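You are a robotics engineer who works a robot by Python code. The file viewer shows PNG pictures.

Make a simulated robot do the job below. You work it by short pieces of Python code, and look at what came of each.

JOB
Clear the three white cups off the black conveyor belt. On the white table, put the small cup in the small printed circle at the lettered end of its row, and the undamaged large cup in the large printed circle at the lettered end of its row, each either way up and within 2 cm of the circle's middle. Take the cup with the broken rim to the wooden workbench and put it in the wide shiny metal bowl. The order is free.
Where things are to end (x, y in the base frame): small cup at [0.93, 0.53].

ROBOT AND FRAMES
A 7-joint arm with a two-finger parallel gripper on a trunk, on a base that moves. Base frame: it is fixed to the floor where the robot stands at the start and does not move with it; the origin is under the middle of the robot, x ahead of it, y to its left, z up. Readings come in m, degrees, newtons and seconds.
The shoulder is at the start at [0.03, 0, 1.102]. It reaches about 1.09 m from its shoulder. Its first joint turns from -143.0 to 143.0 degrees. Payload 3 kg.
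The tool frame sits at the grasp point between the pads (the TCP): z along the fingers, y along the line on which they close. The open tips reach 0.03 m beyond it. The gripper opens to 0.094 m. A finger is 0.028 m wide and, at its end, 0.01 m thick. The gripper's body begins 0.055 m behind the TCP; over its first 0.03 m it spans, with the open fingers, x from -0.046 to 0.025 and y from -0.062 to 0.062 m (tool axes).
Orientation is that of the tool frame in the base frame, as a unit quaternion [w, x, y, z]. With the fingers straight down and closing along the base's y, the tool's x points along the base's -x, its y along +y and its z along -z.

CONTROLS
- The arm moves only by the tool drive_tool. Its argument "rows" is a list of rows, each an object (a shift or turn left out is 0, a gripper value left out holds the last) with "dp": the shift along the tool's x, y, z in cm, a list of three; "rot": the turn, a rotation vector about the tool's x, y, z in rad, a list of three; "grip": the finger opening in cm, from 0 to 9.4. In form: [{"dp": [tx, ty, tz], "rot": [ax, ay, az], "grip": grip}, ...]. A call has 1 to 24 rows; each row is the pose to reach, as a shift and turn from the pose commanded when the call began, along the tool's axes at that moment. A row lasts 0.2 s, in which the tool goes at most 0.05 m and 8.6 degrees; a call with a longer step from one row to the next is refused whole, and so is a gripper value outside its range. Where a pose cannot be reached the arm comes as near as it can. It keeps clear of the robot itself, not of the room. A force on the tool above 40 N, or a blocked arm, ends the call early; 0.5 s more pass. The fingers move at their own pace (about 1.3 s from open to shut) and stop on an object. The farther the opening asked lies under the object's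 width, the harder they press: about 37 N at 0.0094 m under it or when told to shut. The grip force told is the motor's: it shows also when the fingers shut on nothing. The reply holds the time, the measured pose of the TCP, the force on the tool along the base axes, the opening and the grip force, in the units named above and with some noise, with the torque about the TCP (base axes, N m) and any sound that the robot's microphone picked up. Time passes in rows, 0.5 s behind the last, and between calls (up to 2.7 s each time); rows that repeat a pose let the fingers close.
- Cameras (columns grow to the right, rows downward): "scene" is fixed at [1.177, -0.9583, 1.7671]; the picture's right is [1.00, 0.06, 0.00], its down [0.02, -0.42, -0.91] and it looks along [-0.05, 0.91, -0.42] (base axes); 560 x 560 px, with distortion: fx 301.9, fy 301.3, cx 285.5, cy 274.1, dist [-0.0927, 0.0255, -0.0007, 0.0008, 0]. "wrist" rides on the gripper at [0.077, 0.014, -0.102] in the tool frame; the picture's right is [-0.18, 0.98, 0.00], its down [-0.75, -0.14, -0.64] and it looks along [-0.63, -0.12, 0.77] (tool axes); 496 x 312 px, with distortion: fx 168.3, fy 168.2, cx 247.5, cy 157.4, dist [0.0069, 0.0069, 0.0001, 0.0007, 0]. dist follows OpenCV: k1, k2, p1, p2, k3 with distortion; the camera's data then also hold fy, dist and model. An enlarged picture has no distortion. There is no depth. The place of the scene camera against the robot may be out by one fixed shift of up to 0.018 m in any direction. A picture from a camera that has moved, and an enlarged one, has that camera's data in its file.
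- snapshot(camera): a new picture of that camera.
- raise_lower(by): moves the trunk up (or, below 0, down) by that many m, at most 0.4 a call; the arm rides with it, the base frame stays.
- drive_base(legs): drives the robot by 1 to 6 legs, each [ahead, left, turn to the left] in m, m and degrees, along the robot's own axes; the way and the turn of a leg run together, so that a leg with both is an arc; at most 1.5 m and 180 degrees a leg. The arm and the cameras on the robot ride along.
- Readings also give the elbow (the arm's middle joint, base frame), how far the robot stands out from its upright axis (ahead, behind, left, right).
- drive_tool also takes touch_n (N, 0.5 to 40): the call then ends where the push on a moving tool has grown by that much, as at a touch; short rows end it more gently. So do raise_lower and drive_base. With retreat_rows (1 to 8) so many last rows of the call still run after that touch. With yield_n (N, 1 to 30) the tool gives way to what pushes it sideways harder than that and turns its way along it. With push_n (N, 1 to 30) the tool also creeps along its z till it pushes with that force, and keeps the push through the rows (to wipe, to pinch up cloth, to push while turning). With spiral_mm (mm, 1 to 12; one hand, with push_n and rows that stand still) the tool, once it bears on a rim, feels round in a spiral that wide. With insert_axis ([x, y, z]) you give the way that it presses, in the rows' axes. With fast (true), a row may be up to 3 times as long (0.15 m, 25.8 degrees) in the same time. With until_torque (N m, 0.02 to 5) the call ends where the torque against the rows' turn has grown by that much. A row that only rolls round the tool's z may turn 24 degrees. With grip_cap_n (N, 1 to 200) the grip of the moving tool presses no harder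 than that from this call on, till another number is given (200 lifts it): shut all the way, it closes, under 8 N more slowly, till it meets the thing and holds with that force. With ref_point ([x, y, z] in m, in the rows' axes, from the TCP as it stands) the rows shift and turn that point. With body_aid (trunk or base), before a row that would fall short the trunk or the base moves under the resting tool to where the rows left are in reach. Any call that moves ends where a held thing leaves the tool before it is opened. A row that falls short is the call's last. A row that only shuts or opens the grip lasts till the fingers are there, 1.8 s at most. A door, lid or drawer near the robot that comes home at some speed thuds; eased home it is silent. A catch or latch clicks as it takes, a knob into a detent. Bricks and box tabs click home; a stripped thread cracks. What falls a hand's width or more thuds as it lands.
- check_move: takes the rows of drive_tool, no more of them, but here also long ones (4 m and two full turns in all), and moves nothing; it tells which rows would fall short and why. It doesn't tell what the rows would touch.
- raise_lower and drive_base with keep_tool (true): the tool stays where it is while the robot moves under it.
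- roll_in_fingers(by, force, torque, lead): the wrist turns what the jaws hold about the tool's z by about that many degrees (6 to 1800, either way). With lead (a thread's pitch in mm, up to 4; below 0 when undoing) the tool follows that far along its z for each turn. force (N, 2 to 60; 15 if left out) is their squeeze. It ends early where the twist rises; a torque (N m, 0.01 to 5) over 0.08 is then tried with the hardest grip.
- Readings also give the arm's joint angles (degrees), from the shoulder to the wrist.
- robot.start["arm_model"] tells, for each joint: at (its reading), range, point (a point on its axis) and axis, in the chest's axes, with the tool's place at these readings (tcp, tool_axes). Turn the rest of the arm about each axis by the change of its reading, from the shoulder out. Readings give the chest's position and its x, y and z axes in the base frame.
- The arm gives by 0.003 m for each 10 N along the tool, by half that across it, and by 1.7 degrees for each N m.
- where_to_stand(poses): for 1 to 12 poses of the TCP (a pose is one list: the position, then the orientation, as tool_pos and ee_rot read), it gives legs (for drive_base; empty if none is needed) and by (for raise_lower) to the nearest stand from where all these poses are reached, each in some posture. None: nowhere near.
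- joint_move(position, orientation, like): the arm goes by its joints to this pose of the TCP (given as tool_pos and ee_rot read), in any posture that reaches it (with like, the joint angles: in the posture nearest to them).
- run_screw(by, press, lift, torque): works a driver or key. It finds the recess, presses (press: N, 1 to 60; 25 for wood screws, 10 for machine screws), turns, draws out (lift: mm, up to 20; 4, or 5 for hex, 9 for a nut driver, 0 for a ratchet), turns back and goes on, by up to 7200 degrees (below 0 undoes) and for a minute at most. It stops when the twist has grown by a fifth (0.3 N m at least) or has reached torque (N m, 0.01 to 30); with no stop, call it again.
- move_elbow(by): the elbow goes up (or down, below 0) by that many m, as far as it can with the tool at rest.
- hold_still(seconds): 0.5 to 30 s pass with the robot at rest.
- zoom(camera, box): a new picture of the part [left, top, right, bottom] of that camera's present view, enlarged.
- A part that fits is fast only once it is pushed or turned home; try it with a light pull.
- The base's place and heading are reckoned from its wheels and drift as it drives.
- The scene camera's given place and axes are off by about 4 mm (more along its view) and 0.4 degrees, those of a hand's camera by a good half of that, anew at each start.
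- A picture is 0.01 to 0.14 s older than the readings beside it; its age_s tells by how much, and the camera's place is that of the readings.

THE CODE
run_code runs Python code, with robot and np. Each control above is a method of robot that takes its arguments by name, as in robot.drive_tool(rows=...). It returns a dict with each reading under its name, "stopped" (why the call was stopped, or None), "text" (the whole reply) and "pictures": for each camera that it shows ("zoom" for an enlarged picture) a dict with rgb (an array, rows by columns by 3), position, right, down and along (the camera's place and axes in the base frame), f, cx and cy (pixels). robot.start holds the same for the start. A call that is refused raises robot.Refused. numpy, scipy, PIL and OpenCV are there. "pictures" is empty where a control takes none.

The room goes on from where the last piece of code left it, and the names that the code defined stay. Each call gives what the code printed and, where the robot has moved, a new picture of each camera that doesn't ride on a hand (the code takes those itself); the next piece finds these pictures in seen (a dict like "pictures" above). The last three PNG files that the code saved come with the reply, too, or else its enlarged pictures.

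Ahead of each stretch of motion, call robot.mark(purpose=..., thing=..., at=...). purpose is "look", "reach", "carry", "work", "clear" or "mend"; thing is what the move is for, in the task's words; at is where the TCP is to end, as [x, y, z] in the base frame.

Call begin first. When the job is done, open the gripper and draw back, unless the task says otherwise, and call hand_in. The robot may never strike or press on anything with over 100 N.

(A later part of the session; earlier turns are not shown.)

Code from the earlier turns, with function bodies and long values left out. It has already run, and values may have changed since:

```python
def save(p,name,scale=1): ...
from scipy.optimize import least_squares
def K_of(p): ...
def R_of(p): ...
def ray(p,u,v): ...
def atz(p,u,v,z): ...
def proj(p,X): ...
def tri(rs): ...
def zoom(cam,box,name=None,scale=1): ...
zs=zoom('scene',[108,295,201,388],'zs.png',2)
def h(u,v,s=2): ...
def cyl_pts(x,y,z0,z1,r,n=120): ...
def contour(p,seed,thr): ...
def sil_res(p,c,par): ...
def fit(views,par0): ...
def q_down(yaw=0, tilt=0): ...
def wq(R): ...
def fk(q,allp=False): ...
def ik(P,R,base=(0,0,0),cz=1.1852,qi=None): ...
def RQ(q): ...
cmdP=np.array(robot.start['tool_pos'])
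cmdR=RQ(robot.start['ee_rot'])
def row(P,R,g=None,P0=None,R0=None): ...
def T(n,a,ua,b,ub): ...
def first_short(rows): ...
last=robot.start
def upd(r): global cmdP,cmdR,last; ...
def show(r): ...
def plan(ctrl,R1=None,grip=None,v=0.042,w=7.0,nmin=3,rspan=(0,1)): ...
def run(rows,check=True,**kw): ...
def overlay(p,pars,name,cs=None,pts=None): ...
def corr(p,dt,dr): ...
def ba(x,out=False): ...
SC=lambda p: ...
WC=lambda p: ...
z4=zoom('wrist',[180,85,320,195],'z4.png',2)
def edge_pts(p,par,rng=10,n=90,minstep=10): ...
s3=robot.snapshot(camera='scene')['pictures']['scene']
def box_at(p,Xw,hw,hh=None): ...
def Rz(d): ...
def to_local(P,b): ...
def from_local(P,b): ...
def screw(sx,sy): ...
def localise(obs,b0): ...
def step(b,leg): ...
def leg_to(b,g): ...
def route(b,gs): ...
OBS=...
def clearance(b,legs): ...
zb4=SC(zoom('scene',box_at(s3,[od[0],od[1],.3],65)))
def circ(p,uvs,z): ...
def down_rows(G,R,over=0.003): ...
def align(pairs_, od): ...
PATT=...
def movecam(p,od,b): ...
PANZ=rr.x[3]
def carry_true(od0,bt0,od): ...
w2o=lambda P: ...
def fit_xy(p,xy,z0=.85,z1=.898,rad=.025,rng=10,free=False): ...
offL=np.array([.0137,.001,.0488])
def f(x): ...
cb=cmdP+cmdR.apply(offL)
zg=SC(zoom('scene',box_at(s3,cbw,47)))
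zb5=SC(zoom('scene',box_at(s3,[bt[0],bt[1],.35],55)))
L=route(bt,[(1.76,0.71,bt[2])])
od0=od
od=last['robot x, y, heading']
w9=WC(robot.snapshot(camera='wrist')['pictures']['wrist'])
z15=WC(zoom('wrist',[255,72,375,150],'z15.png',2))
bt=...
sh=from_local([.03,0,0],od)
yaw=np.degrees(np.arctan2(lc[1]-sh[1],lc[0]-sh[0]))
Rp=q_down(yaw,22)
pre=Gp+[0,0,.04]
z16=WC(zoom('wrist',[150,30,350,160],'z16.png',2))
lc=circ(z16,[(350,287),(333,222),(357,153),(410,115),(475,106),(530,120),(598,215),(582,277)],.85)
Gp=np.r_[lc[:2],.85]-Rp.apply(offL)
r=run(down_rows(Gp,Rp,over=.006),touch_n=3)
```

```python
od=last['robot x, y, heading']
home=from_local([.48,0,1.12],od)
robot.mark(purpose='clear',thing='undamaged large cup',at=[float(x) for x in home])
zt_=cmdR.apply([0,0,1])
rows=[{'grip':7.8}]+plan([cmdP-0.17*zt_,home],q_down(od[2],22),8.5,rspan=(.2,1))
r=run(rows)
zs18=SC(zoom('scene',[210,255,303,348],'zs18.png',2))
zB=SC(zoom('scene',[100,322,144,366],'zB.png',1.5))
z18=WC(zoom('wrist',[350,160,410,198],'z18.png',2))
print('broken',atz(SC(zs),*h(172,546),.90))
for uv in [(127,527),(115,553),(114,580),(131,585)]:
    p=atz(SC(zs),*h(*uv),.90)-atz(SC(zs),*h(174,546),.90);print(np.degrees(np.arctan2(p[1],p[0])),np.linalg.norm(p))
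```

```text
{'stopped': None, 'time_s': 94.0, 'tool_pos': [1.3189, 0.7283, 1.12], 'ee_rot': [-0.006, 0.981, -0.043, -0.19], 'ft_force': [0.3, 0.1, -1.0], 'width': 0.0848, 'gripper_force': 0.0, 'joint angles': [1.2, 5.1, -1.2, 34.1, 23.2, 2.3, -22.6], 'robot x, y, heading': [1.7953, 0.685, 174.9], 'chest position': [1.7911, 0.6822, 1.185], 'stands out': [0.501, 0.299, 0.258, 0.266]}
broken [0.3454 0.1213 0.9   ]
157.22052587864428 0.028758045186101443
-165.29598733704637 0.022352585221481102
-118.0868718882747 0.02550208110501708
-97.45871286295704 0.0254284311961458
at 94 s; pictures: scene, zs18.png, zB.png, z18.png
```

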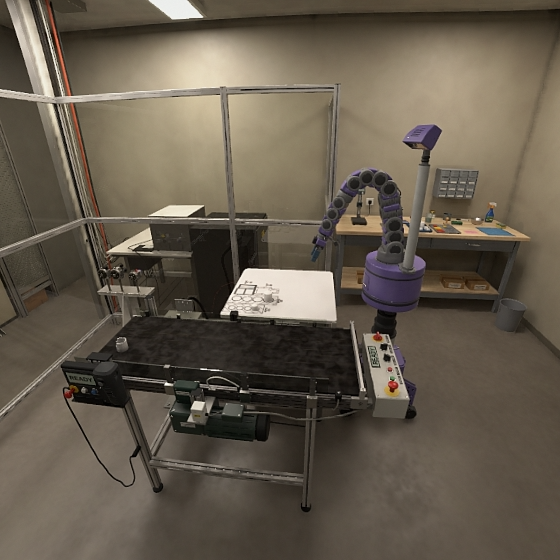

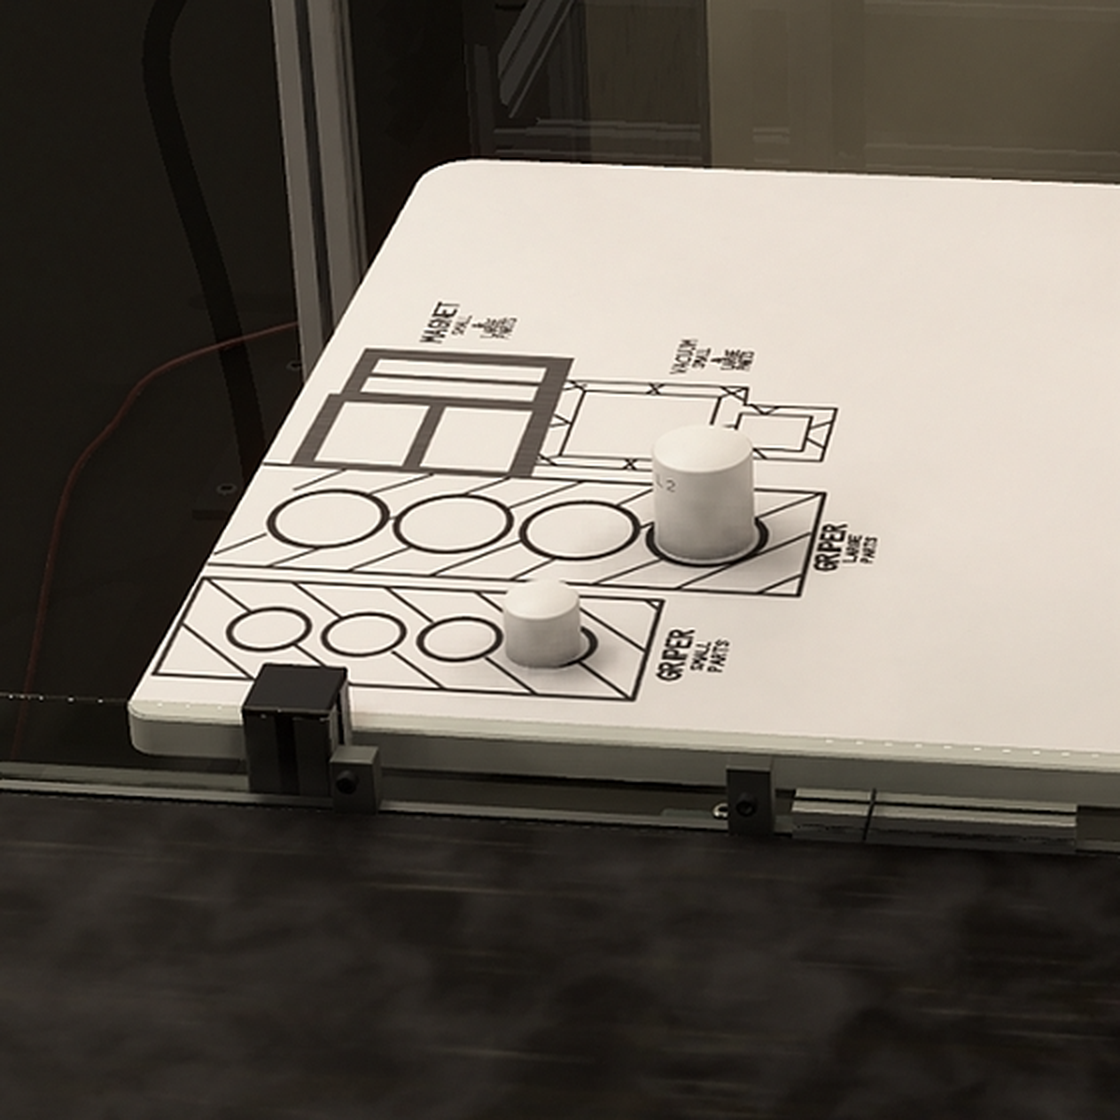

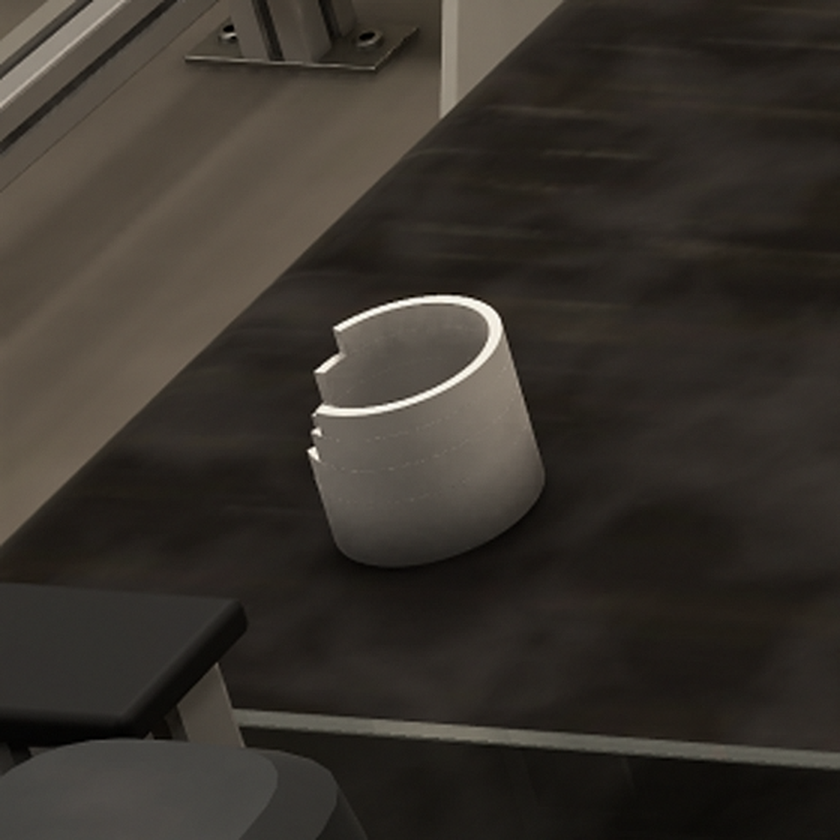

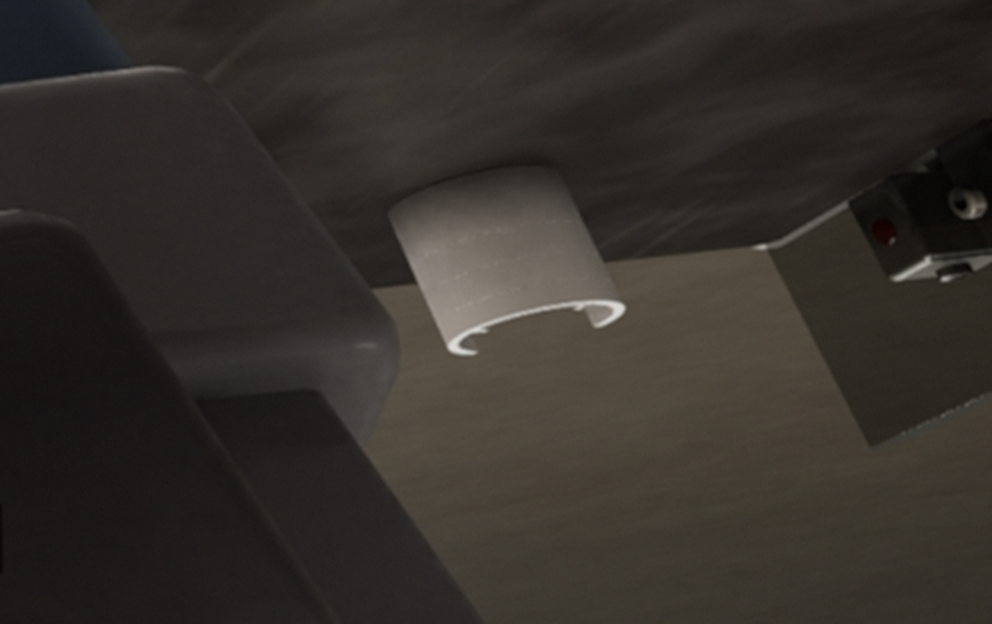

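```python
zbn=SC(zoom('scene',[410,195,550,335],'zbn.png',2))
z4c=SC(z4) if z4['f']>1000 and z4['rgb'].shape[0]==560 else None
zbw=SC(zoom('scene',[448,190,513,255],'zbw.png',2))
```

```text
at 94 s; pictures: zbn.png, zbw.png
```

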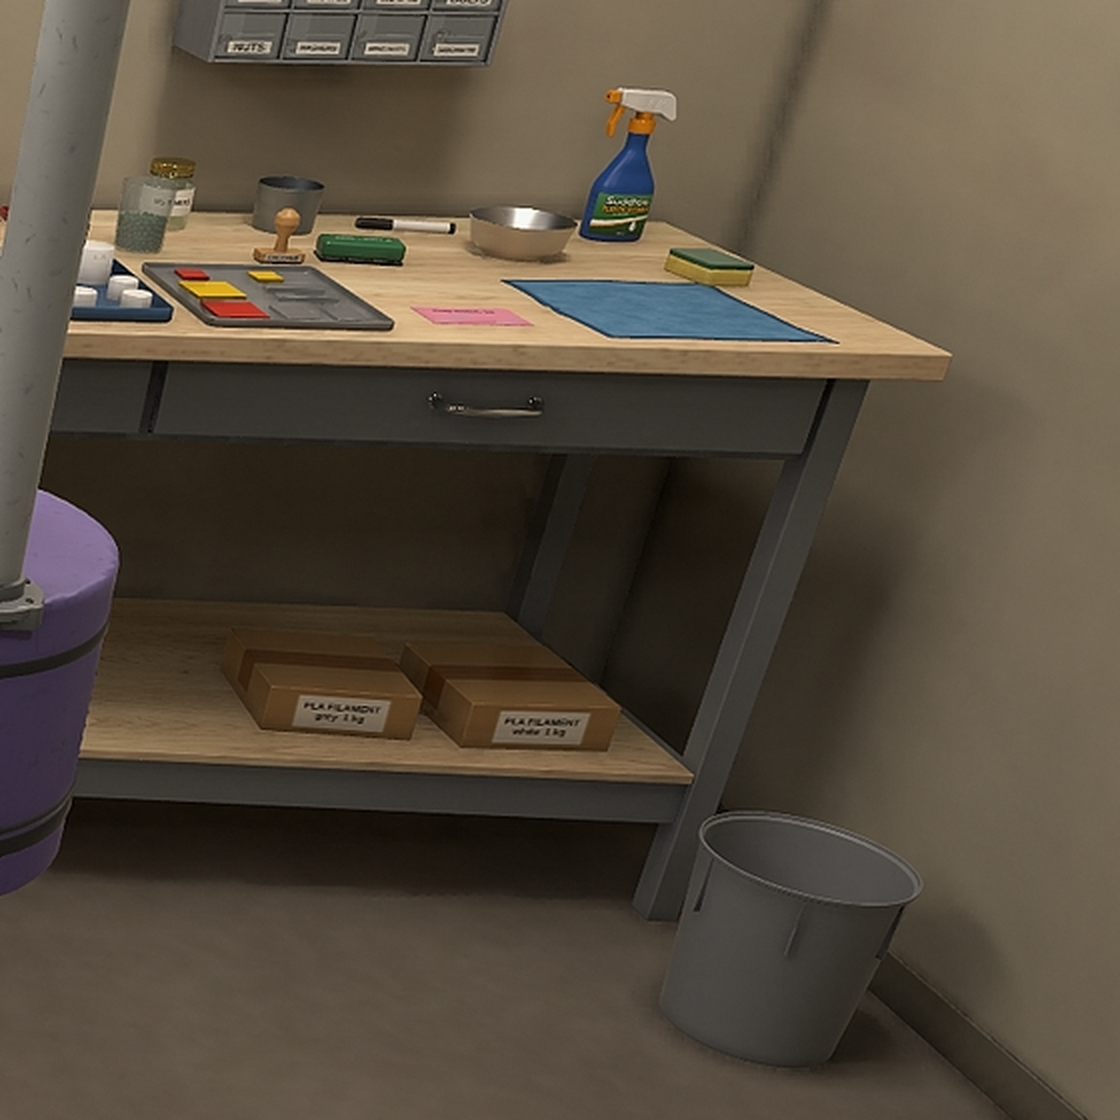

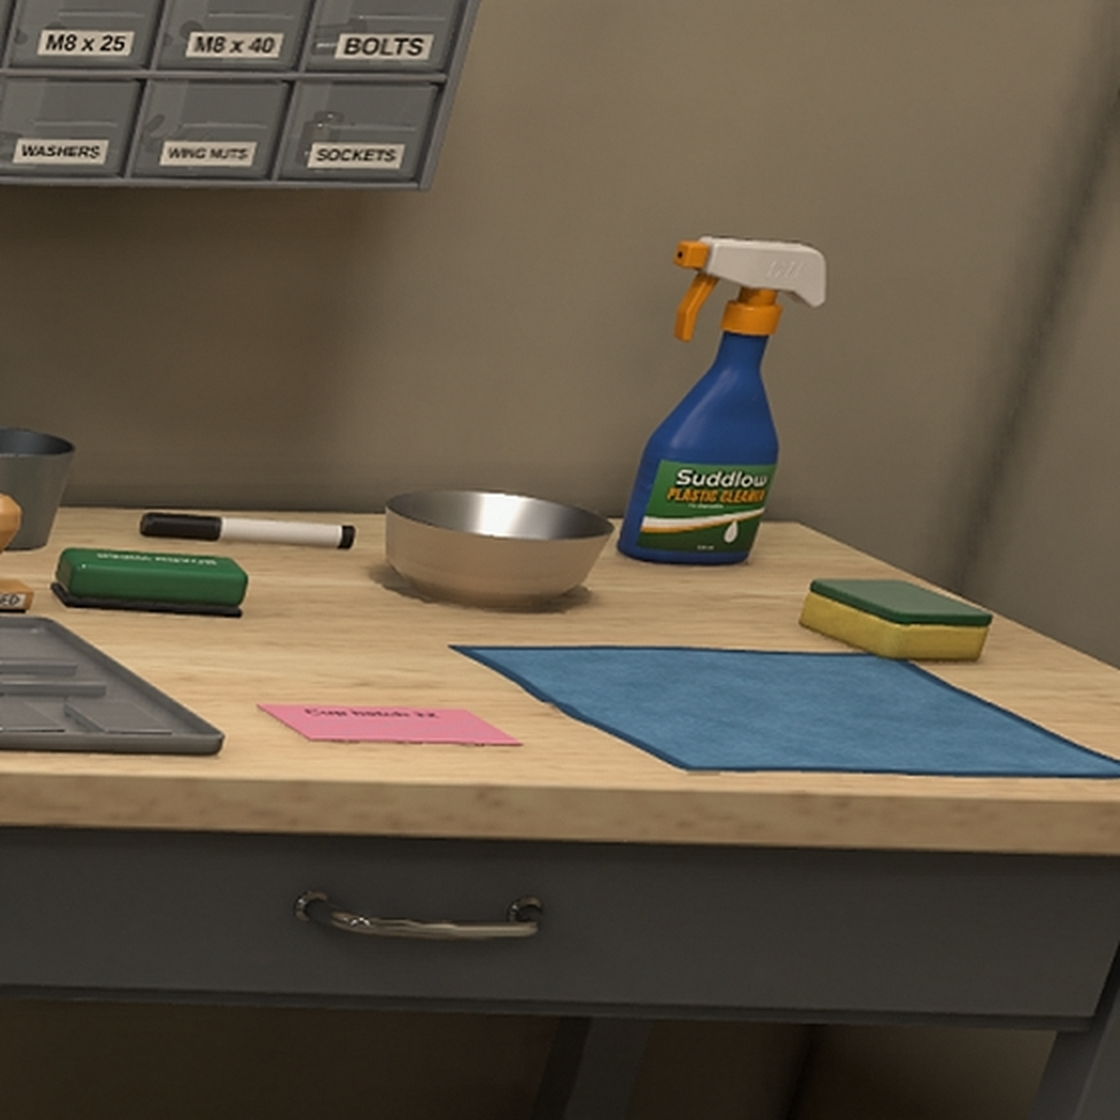

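```python
foot=atz(zbn,*h(677,921),0);print('leg foot',foot)
def aty(p,u,v,y):
    o,r=ray(p,u,v); return o+r*(y-o[1])/r[1]
print('leg top',aty(zbn,*h(869,381),foot[1]))
for z in [.88,.9,.92]:
    print(z,'corner FR',atz(zbn,*h(951,354),z),'BR',atz(zbn,*h(665,222),z),'front mid',atz(zbn,*h(100,338),z))
    print('  bowl base',atz(zbw,*h(486,585),z),'rim',atz(zbw,*h(499,516),z+.055),atz(zbw,*h(386,505),z+.055),atz(zbw,*h(613,528),z+.055),'bottle',atz(zbw,*h(684,553),z))
print('bin',atz(zbn,*h(660,1000),0),atz(zbn,*h(830,1058),0),atz(zbn,*h(700,828),.29),atz(zbn,*h(922,888),.29))
print('cabinet',aty(zbn,*h(490,66),2.55),aty(zbn,*h(212,62),2.57))
```

```text
leg foot [3.4005 1.9189 0.    ]
leg top [3.3952 1.9189 0.8454]
0.88 corner FR [3.4976 1.9328 0.88  ] BR [3.534  2.6247 0.88  ] front mid [2.3983 1.9485 0.88  ]
  bowl base [3.2003 2.4283 0.88  ] rim [3.1849 2.41   0.935 ] [3.1209 2.4383 0.935 ] [3.247  2.3795 0.935 ] bottle [3.394  2.5267 0.88  ]
0.9 corner FR [3.4457 1.868  0.9   ] BR [3.4813 2.5444 0.9   ] front mid [2.3711 1.8834 0.9   ]
  bowl base [3.1551 2.3524 0.9   ] rim [3.1371 2.3296 0.955 ] [3.0746 2.3572 0.955 ] [3.1977 2.2998 0.955 ] bottle [3.3444 2.4486 0.9   ]
0.92 corner FR [3.3938 1.8032 0.92  ] BR [3.4286 2.4642 0.92  ] front mid [2.3439 1.8183 0.92  ]
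  bowl base [3.1099 2.2766 0.92  ] rim [3.0893 2.2492 0.975 ] [3.0284 2.2761 0.975 ] [3.1484 2.2201 0.975 ] bottle [3.2948 2.3705 0.92  ]
bin [3.2529 1.707  0.    ] [3.4009 1.5789 0.    ] [3.2077 1.6869 0.29  ] [3.3979 1.5447 0.29  ]
cabinet [3.1532 2.55   1.1383] [2.7432 2.57   1.1372]
at 94 s; pictures: none, as the robot has not moved
```

```python
vb=(0.80,-0.50,90)
Rb=q_down(185,30);zt_=Rb.apply([0,0,1]);fw=Rz(185).apply([1,0,0])
Gw=np.array([.3454,.1213,.902])-0.0057*fw
v2o=lambda P: from_local(to_local(P,vb),od)
Rv=Rz(od[2]-vb[2])*Rb
rows=plan([v2o(Gw-0.085*zt_+[.05,-.03,.14]),v2o(Gw-0.085*zt_)],Rv)+[row(v2o(Gw),Rv),row(v2o(Gw+[-.025,.03,0]),Rv)]
print(len(rows),robot.check_move(rows=rows)['text'])
L=route(bt,[(2.03,0.50,bt[2]),(2.0,-0.05,bt[2]),(1.50,-0.56,90),vb]);print(L,clearance(bt,L))
if 'every row' in robot.check_move(rows=rows)['text']:
    robot.mark(purpose='reach',thing='cup with the broken rim',at=[float(x) for x in Gw]);od0=od
    r=robot.drive_base(legs=L[:3]);upd(r);show(r)
    od=last['robot x, y, heading'];bt=carry_true(od0,bt,od);print(bt)
    w10=WC(robot.snapshot(camera='wrist')['pictures']['wrist']);save(w10,'w10.png',2)
```

```text
22 every row is in reach
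[[-0.296, 0.202, 0.0], [0.013, 0.55, 0.0], [-0.021, 0.789, -88.2], [0.06, 0.7, 0.0]] ({'conv': 0.021, 'panel': 0.011, 'table': 0.061, 'motor': 0.016, 'pendant': 0.065}, array([ 0.8003, -0.4995, 89.9835]))
{'stopped': None, 'time_s': 102.9, 'tool_pos': [1.5134, -0.1073, 1.1213], 'ee_rot': [0.137, -0.675, 0.713, 0.132], 'ft_force': [-1.0, 0.0, 0.3], 'width': 0.0848, 'gripper_force': 0.0, 'joint angles': [1.8, 5.1, -1.0, 34.0, 22.8, 2.4, -22.9], 'robot x, y, heading': [1.4824, -0.5845, 86.9], 'chest position': [1.48, -0.5823, 1.185], 'stands out': [0.501, 0.296, 0.268, 0.259]}
[ 1.5009 -0.5745 90.1835]
at 103 s; pictures: scene, w10.png
```

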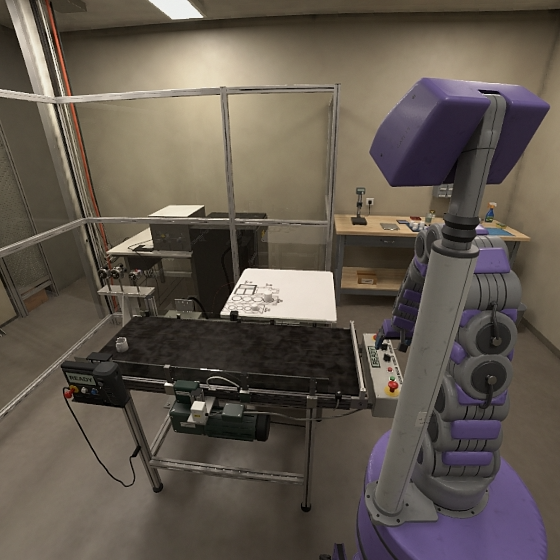

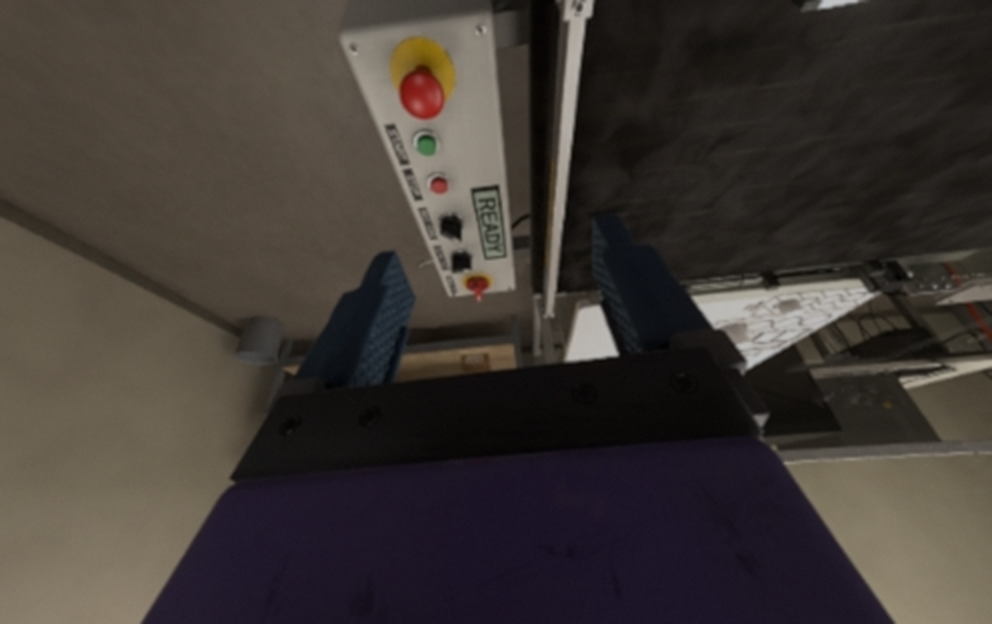

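```python
def f(x):
    p=movecam(w10,od,x[:3]); res=[]
    for uw,us in [((354,48),(773,809)),((480,30),(532,791)),((510,288),(414,272)),((451,293),(596,283))]:
        res.append(proj(p,atz(zb4,*h(*us),PANZ))[0]-h(*uw))
    res.append(proj(p,[.926,.531,.863])[0]-h(789,305))
    return np.concatenate(res)
rr=least_squares(f,bt,x_scale=[.01,.01,1]);print(rr.x,rr.fun);bt=rr.x
L=route(bt,[(0.81,-0.505,bt[2])]);print(L,clearance(bt,L));od0=od
robot.mark(purpose='reach',thing='cup with the broken rim',at=[float(x) for x in Gw])
r=robot.drive_base(legs=L);upd(r);show(r)
od=last['robot x, y, heading'];bt=carry_true(od0,bt,od);print(bt)
w11=WC(robot.snapshot(camera='wrist')['pictures']['wrist'])
cupB=w2o([.3454,.1213,.85]);print(cupB,proj(w11,cupB))
overlay(w11,[],'o1.png',pts=[w2o([.926,.531,.863]),w2o([.993,.64,.875]),w2o(atz(zb4,*h(519,308),PANZ+.01)),cupB])
```

```text
[ 1.5173 -0.5777 91.3006] [-0.3339  0.0927  0.0937 -0.553  -0.6736  0.7062  0.3514  1.2304  1.2341
  3.112 ]
[[0.089, 0.705, 0.0]] ({'conv': 0.138, 'panel': 0.156, 'motor': 0.015, 'pendant': 0.075}, array([ 0.8105, -0.5047, 91.3006]))
{'stopped': None, 'time_s': 106.9, 'tool_pos': [0.8141, 0.0168, 1.1198], 'ee_rot': [0.135, -0.679, 0.709, 0.134], 'ft_force': [-0.1, -0.5, 0.2], 'width': 0.0848, 'gripper_force': 0.2, 'joint angles': [1.6, 5.1, -1.1, 34.0, 22.9, 2.4, -22.8], 'robot x, y, heading': [0.7869, -0.462, 87.6], 'chest position': [0.7875, -0.46, 1.1864], 'stands out': [0.501, 0.298, 0.271, 0.258]}
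[ 0.8145 -0.5089 92.0006]
[0.3676 0.2024 0.85  ] [[474.4054  43.7751]]
at 107 s; pictures: scene, o1.png
```

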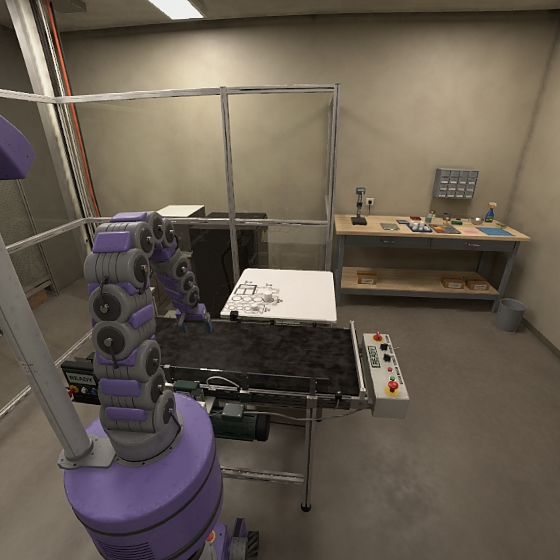

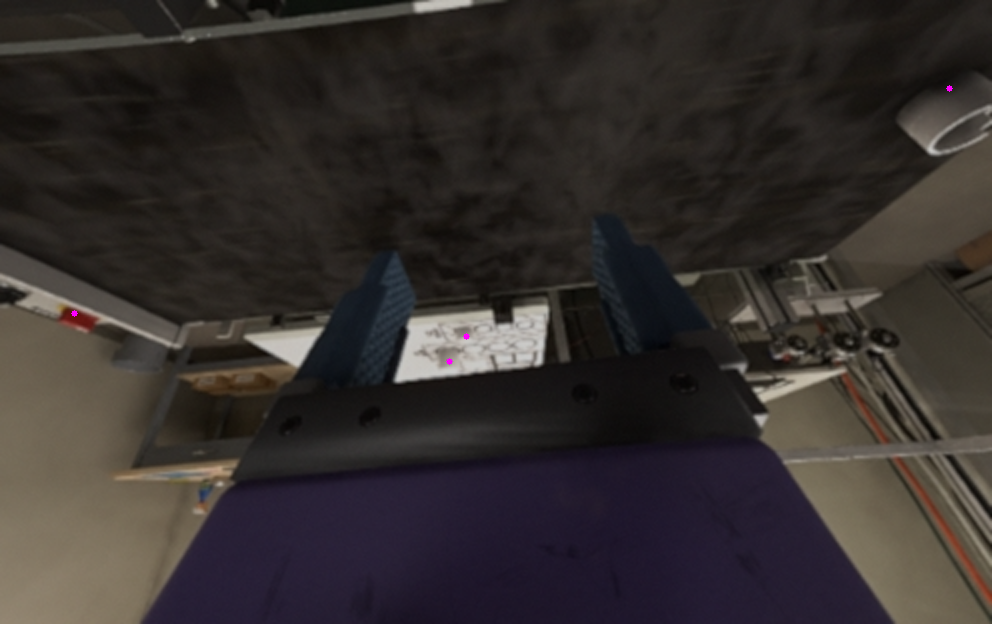

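```python
cupB=atz(w11,*h(965,130),.90)[:2];print(cupB)
yaw=185+od[2]-bt[2];Rb=q_down(yaw,30);zt_=Rb.apply([0,0,1]);fw=Rz(yaw).apply([1,0,0])
G=np.r_[cupB,.902]-0.0057*fw;pre=G-0.085*zt_
robot.mark(purpose='reach',thing='cup with the broken rim',at=[float(x) for x in G])
rows=plan([pre-0.14*zt_,pre],Rb,8.5,w=8);print(len(rows),robot.check_move(rows=rows+[row(G,Rb)])['text'])
r=run(rows)
w12=WC(robot.snapshot(camera='wrist')['pictures']['wrist']);save(w12,'w12.png',2)
z19=WC(zoom('wrist',box_at(w12,np.r_[cupB,.874],60,38)))
overlay(z19,[[cupB[0],cupB[1],.85,.9,.0253]],'o1.png')
```

```text
[0.3763 0.2118]
17 every row is in reach
{'stopped': None, 'time_s': 110.7, 'tool_pos': [0.4221, 0.2093, 0.9747], 'ee_rot': [0.001, 0.966, 0.007, -0.26], 'ft_force': [0.4, 0.2, 0.6], 'width': 0.0848, 'gripper_force': 0.0, 'joint angles': [-46.0, 28.3, 16.8, 5.3, 28.8, 23.4, -90.2], 'robot x, y, heading': [0.7866, -0.462, 87.6], 'chest position': [0.7835, -0.4582, 1.1857], 'stands out': [0.715, 0.297, 0.424, 0.258]}
at 111 s; pictures: scene, w12.png, o1.png
```

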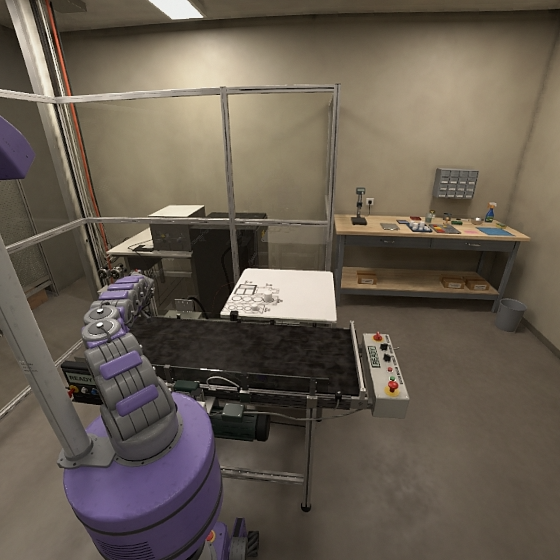

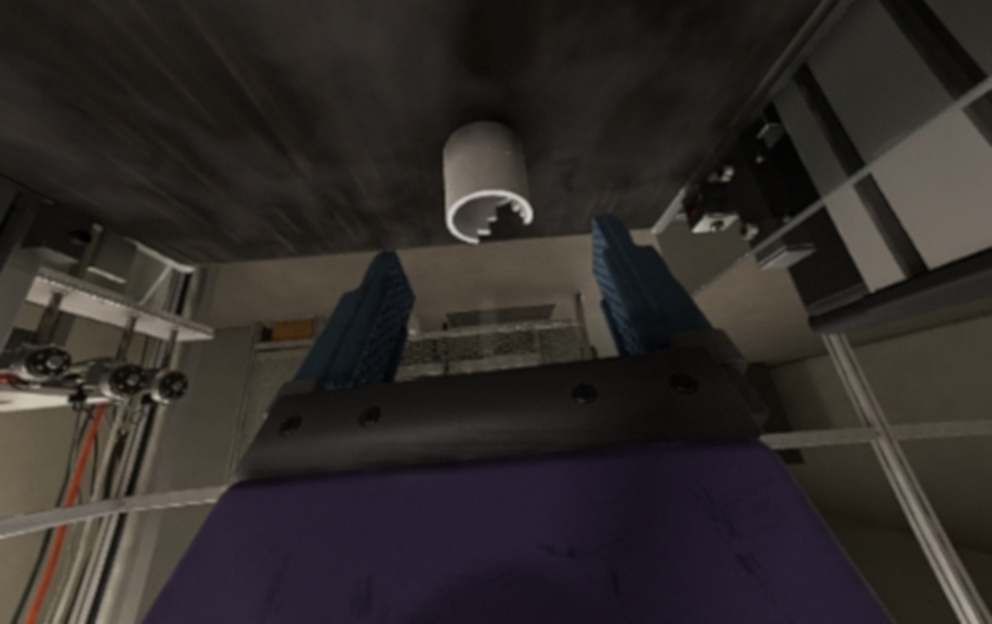

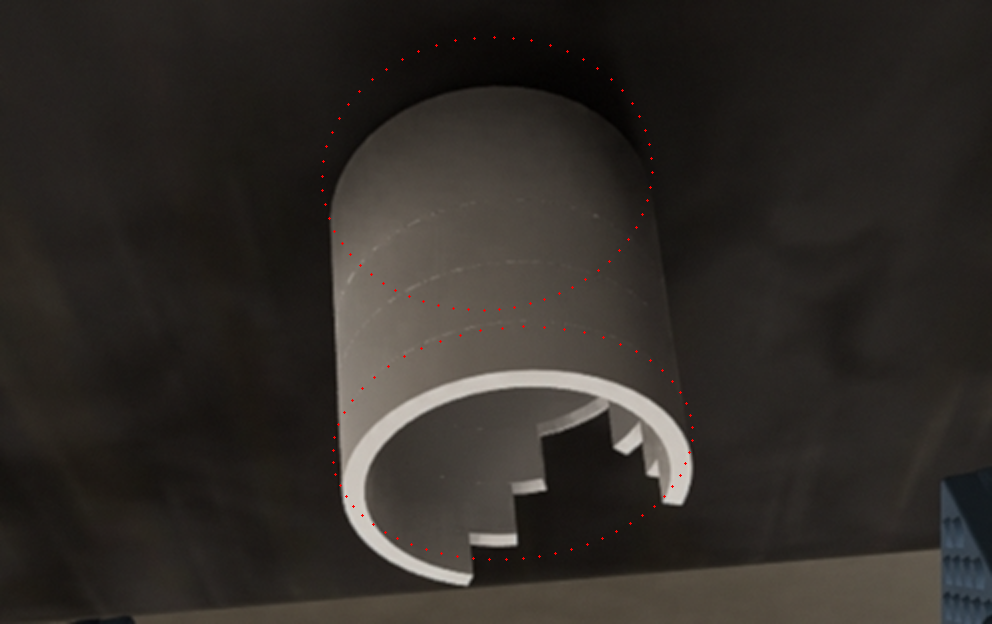

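```python
c=np.array([h(*u) for u in [(500,86),(400,115),(345,170),(330,220),(336,380),(342,490),(372,552),(430,580),(693,468),(673,330),(650,190),(600,116)]])
rr=least_squares(lambda q: sil_res(z19,c,[q[0],q[1],.85,q[2],q[3]]),np.r_[cupB,.9,.025],x_scale=.01);print(rr.x,rr.fun)
rim=circ(z19,[(342,490),(372,552),(430,580),(693,468),(525,369),(420,395),(630,393)],rr.x[2]);print(rim)
cupB=rr.x[:2]-0.0015*fw
for uv in [(470,580),(674,502)]:
    p=atz(z19,*h(*uv),rr.x[2])[:2]-rim[:2];print((np.degrees(np.arctan2(p[1],p[0]))-yaw+180)%360-180)
yaw2=yaw+6;Rb=q_down(yaw2,30);zt_=Rb.apply([0,0,1]);fw=Rz(yaw2).apply([1,0,0])
G=np.r_[cupB,.9025]-0.0052*fw
rows=plan([G-0.045*zt_,G],Rb,v=0.022);print(G,robot.check_move(rows=rows+[row(G+[-.008,.012,-.003],Rb)])['text'])
robot.mark(purpose='reach',thing='cup with the broken rim',at=[float(x) for x in G])
r=run(rows)
z20=WC(zoom('wrist',[170,70,330,190]));overlay(z20,[[cupB[0],cupB[1],.85,.9,.0253]],'o1.png')
```

```text
[0.3681 0.2125 0.9003 0.0257] [ 0.5854 -0.4831 -0.3631  0.2303  0.4134 -0.3103  0.3611 -0.3318  0.2801
  0.2588 -0.7653  0.0666]
[0.3683 0.2126 0.0257]
Traceback (most recent call last):
  File "code49", line 5, in <module>
    cupB=rr.x[:2]-0.0015*fw
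         ~~~~~~~~^~~~~~~~~~
ValueError: operands could not be broadcast together with shapes (2,) (3,)
at 111 s; pictures: none, as the robot has not moved
```

```python
cupB=np.array([.3682,.2125])-0.002*fw[:2]
for uv in [(470,580),(674,502)]:
    p=atz(z19,*h(*uv),.9003)[:2]-rim[:2];print((np.degrees(np.arctan2(p[1],p[0]))-yaw+180)%360-180)
yaw2=yaw+6;Rb=q_down(yaw2,30);zt_=Rb.apply([0,0,1]);fw=Rz(yaw2).apply([1,0,0])
G=np.r_[cupB,.903]-0.0052*fw
rows=plan([G-0.045*zt_,G],Rb,v=0.022);ck=robot.check_move(rows=rows+[row(G+[-.004,.006,-.002],Rb)])['text'];print(G,ck)
if 'every row' in ck:
    robot.mark(purpose='reach',thing='cup with the broken rim',at=[float(x) for x in G])
    r=run(rows)
    z20=WC(zoom('wrist',[170,70,330,190]));overlay(z20,[[cupB[0],cupB[1],.85,.9,.0253]],'o1.png')
```

```text
-28.856845144112924
69.25959759240692
[0.3754 0.2131 0.903 ] would fall short: row 7 (row 7: joint 2 at its end (1 is at the shoulder); short by 0.006 m and 0.0 degrees; the last pose is in reach with the trunk moved by -0.05 m; with body_aid the robot looks for a place from which the rows are in reach)
at 111 s; pictures: scene
```

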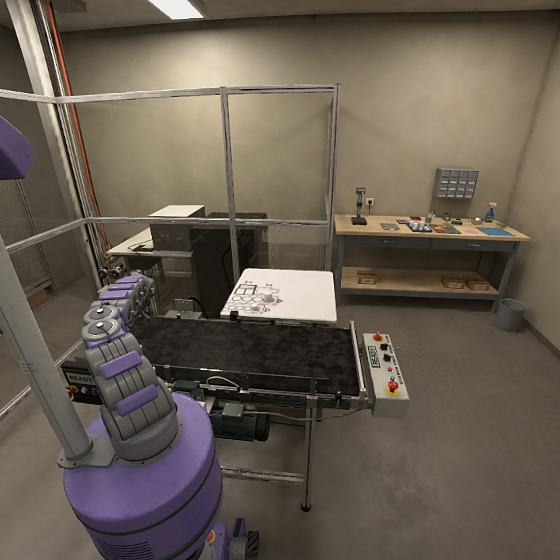

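```python
for dy in [0,3]:
    yaw2=yaw+dy;Rb=q_down(yaw2,30);zt_=Rb.apply([0,0,1]);fw=Rz(yaw2).apply([1,0,0])
    G=np.r_[cupB,.903]-0.0052*fw
    rows=plan([G-0.045*zt_,G],Rb,v=0.022)
    print(dy,len(rows),robot.check_move(rows=rows+[row(G+np.array([-.002,.003,-.001])*k,Rb) for k in range(1,8)])['text'])
```

```text
0 6 would fall short: row 11, 12, 13 (row 11: joint 2 at its end (1 is at the shoulder); short by 0.006 m and 0.0 degrees; the last pose is in reach with the trunk moved by -0.15 m; with body_aid the robot looks for a place from which the rows are in reach)
3 6 would fall short: row 9, 10, 11, 12, 13 (row 9: joint 2 at its end (1 is at the shoulder); short by 0.004 m and 0.0 degrees; no clear posture reaches the last pose from here; it does with the base 0.1 m ahead and 0.0 to the left; it does with the tool turned by [13.0, 1.0, -7.0] degrees about the base axes; with body_aid the robot looks for a place from which the rows are in reach)
at 111 s; pictures: scene
```

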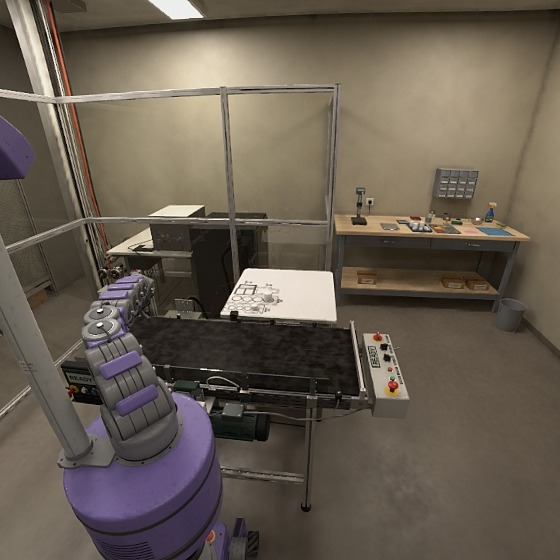

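```python
yaw2=yaw;Rb=q_down(yaw2,30);zt_=Rb.apply([0,0,1]);fw=Rz(yaw2).apply([1,0,0])
G=np.r_[cupB,.903]-0.0052*fw
robot.mark(purpose='reach',thing='cup with the broken rim',at=[float(x) for x in G])
r=run(plan([G-0.045*zt_,G],Rb,v=0.022))
z20=WC(zoom('wrist',[170,60,330,180]));overlay(z20,[[cupB[0],cupB[1],.85,.9,.0253]],'o1.png')
```

```text
{'stopped': None, 'time_s': 112.3, 'tool_pos': [0.3734, 0.2135, 0.9032], 'ee_rot': [0.003, 0.966, 0.003, -0.259], 'ft_force': [0.4, 0.4, -0.3], 'width': 0.0848, 'gripper_force': 0.0, 'joint angles': [-37.5, 32.8, 8.2, 1.8, 33.6, 22.6, -82.5], 'robot x, y, heading': [0.7866, -0.462, 87.6], 'chest position': [0.7839, -0.4581, 1.1869], 'stands out': [0.721, 0.297, 0.471, 0.258]}
at 112 s; pictures: scene, o1.png
```

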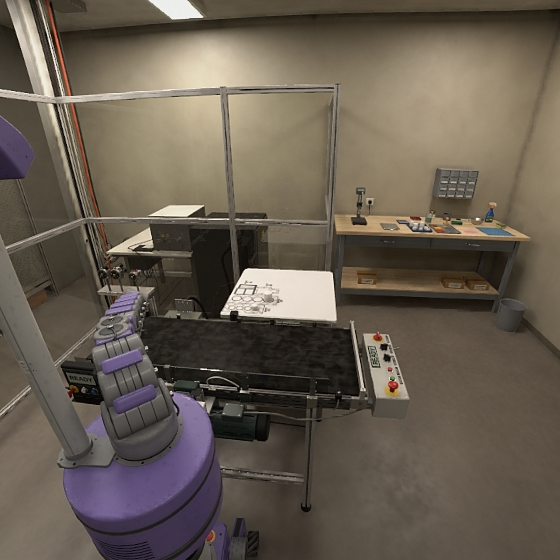

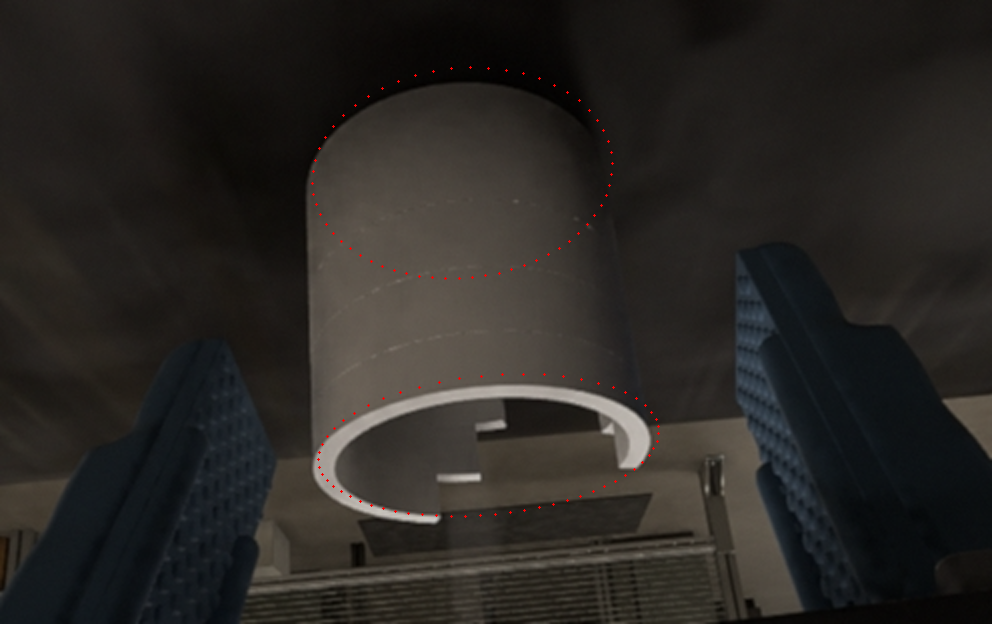

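```python
c=np.array([h(*u) for u in [(470,82),(380,100),(322,140),(307,200),(310,350),(313,468),(345,502),(400,520),(651,440),(636,330),(570,105)]])
rr=least_squares(lambda q: sil_res(z20,c,[q[0],q[1],q[2],q[3],.0253]),np.r_[cupB,.85,.9],x_scale=.01);print(rr.x,rr.fun)
d=np.r_[rr.x[:2],rr.x[3]]-cmdP;lat=cmdR.apply([0,1,0]);print('ahead',d@fw,'side',d@lat,'top',d[2])
sh_=lat*(d@lat-.001)+fw*np.clip(d@fw-.0058,-.002,.002)
robot.mark(purpose='reach',thing='cup with the broken rim',at=[float(x) for x in cmdP+sh_])
r=run([row(cmdP+sh_,cmdR,6.5),row(cmdP+sh_,cmdR,0)],grip_cap_n=16)
z21=WC(zoom('wrist',[170,60,330,180],'z21.png',2))
offB=cmdR.inv().apply(np.r_[rr.x[:2],.85]-cmdP);offB[1]=.001;print(offB)
```

```text
[0.3702 0.2135 0.8521 0.901 ] [-1.3075 -0.7348  1.4514  0.031  -0.0624 -0.3865 -0.5646  0.789  -0.9851
  0.447   1.5282]
ahead 0.003184212842740996 side 9.2290900825009e-06 top -0.002189398035798429
{'stopped': None, 'time_s': 114.9, 'tool_pos': [0.3753, 0.2141, 0.9019], 'ee_rot': [0.003, 0.967, 0.003, -0.254], 'ft_force': [-0.1, -0.1, 0.3], 'width': 0.0505, 'gripper_force': 13.4, 'joint angles': [-37.5, 33.1, 8.2, 1.3, 33.0, 23.0, -81.6], 'robot x, y, heading': [0.7866, -0.462, 87.6], 'chest position': [0.784, -0.4582, 1.1868], 'stands out': [0.723, 0.297, 0.469, 0.258]}
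[0.0211 0.001  0.0477]
at 115 s; pictures: scene, z21.png
```

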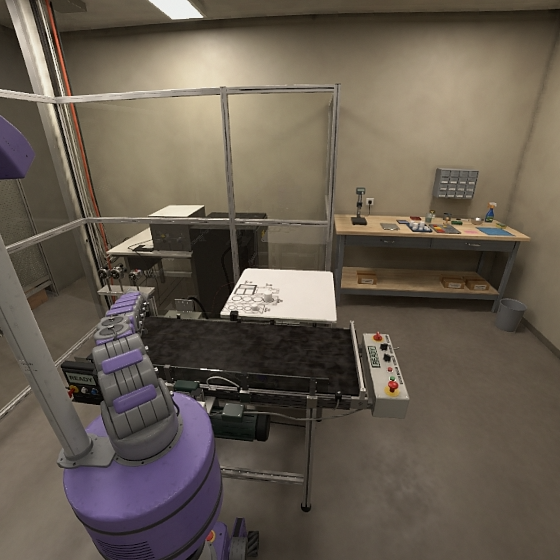

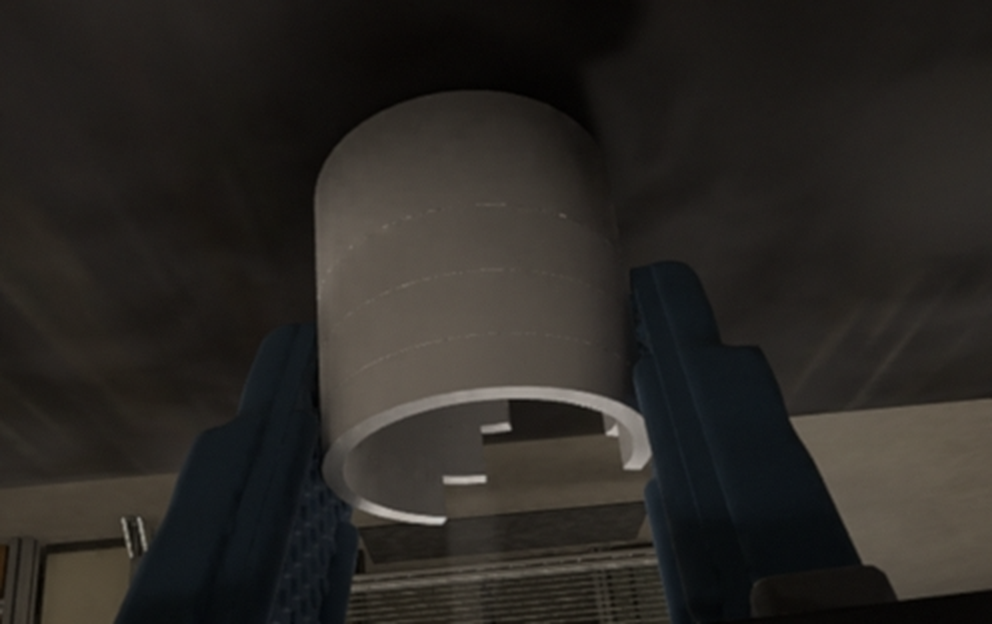

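```python
def f(x):
    p=movecam(w11,od,x)
    return np.r_[(from_local(to_local([.3702,.2135,0],od),x)[:2]-[.3454,.1213])/.003,proj(p,[.926,.531,.863])[0]-h(461,333),proj(p,atz(zb4,*h(519,308),PANZ+.01))[0]-h(78,313)]
rr=least_squares(f,bt,x_scale=[.01,.01,1]);bt=rr.x;print(bt,rr.fun)
robot.mark(purpose='carry',thing='cup with the broken rim',at=[3.16,2.36,0.95])
home=from_local([.50,0,1.15],od)
r=run(plan([cmdP-0.01*fw+[0,-.01,.22],home],q_down(od[2],30),rspan=(.12,1),w=8))
z22=WC(zoom('wrist',[170,60,330,180],'z22.png',2))
OBS['bench']=[(1.55,1.95),(3.47,1.87),(3.5,2.6),(1.6,2.7)]
L=route(bt,[(1.93,-0.56,bt[2]),(2.52,0.79,bt[2])]);print(L,clearance(bt,L))
```

```text
[ 0.8141 -0.5179 92.2159] [-0.3244  0.2051  1.9467  2.2132 -0.8755  0.7087]
{'stopped': None, 'time_s': 119.6, 'tool_pos': [0.8121, 0.039, 1.1498], 'ee_rot': [0.185, -0.669, 0.697, 0.179], 'ft_force': [0.1, 0.3, 0.3], 'width': 0.0505, 'gripper_force': 14.0, 'joint angles': [0.8, 4.2, 0.3, 34.3, 33.2, 0.1, -34.3], 'robot x, y, heading': [0.7866, -0.462, 87.6], 'chest position': [0.788, -0.4587, 1.1868], 'stands out': [0.527, 0.298, 0.271, 0.258]}
[[-0.085, -1.113, 0.0], [1.326, -0.642, 0.0]] ({'conv': 0.14, 'panel': 0.126, 'motor': 0.025, 'pendant': 0.086}, array([ 2.5198,  0.7901, 92.2159]))
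at 120 s; pictures: scene, z22.png
```

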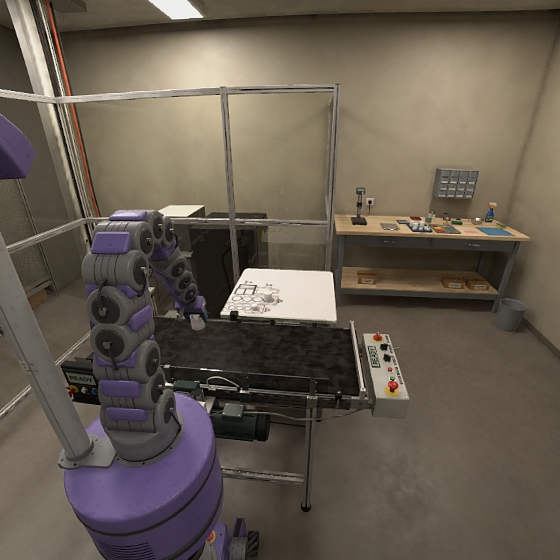

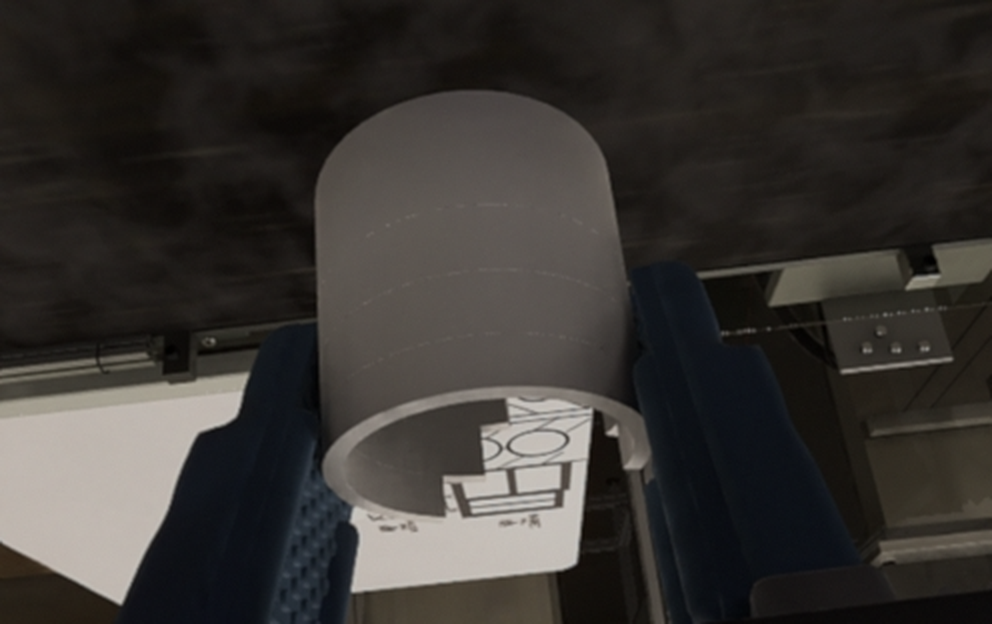

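```python
robot.mark(purpose='carry',thing='cup with the broken rim',at=[3.16,2.36,0.95]);od0=od
L=route(bt,[(1.93,-0.56,bt[2]),(2.54,0.79,89)])
r=robot.drive_base(legs=L);upd(r);show(r)
od=last['robot x, y, heading'];bt=carry_true(od0,bt,od);print(bt)
cb=cmdP+cmdR.apply(offB);cbw=from_local(to_local(cb,od),bt)
zg=SC(zoom('scene',box_at(s3,cbw,47)))
overlay(zg,[[cbw[0],cbw[1],cbw[2],cbw[2]+.05,.025]],'o1.png')
zb6=SC(zoom('scene',box_at(s3,[bt[0],bt[1],.35],55)))
overlay(zb6,[],'o2.png',pts=[from_local(screw(a,b),bt) for a in (1,-1) for b in (1,-1)])
w13=WC(robot.snapshot(camera='wrist')['pictures']['wrist']);save(w13,'w13.png',2)
```

```text
{'stopped': None, 'time_s': 132.1, 'tool_pos': [2.6357, 1.1991, 1.148], 'ee_rot': [0.191, -0.648, 0.716, 0.176], 'ft_force': [0.7, 0.7, -0.6], 'width': 0.0505, 'gripper_force': 14.5, 'joint angles': [0.8, 4.1, 0.7, 34.5, 33.0, -0.2, -34.5], 'robot x, y, heading': [2.5842, 0.7006, 84.7], 'chest position': [2.5821, 0.7043, 1.1874], 'stands out': [0.527, 0.291, 0.27, 0.25]}
[ 2.512   0.7856 89.3159]
at 132 s; pictures: scene, o1.png, o2.png, w13.png
```

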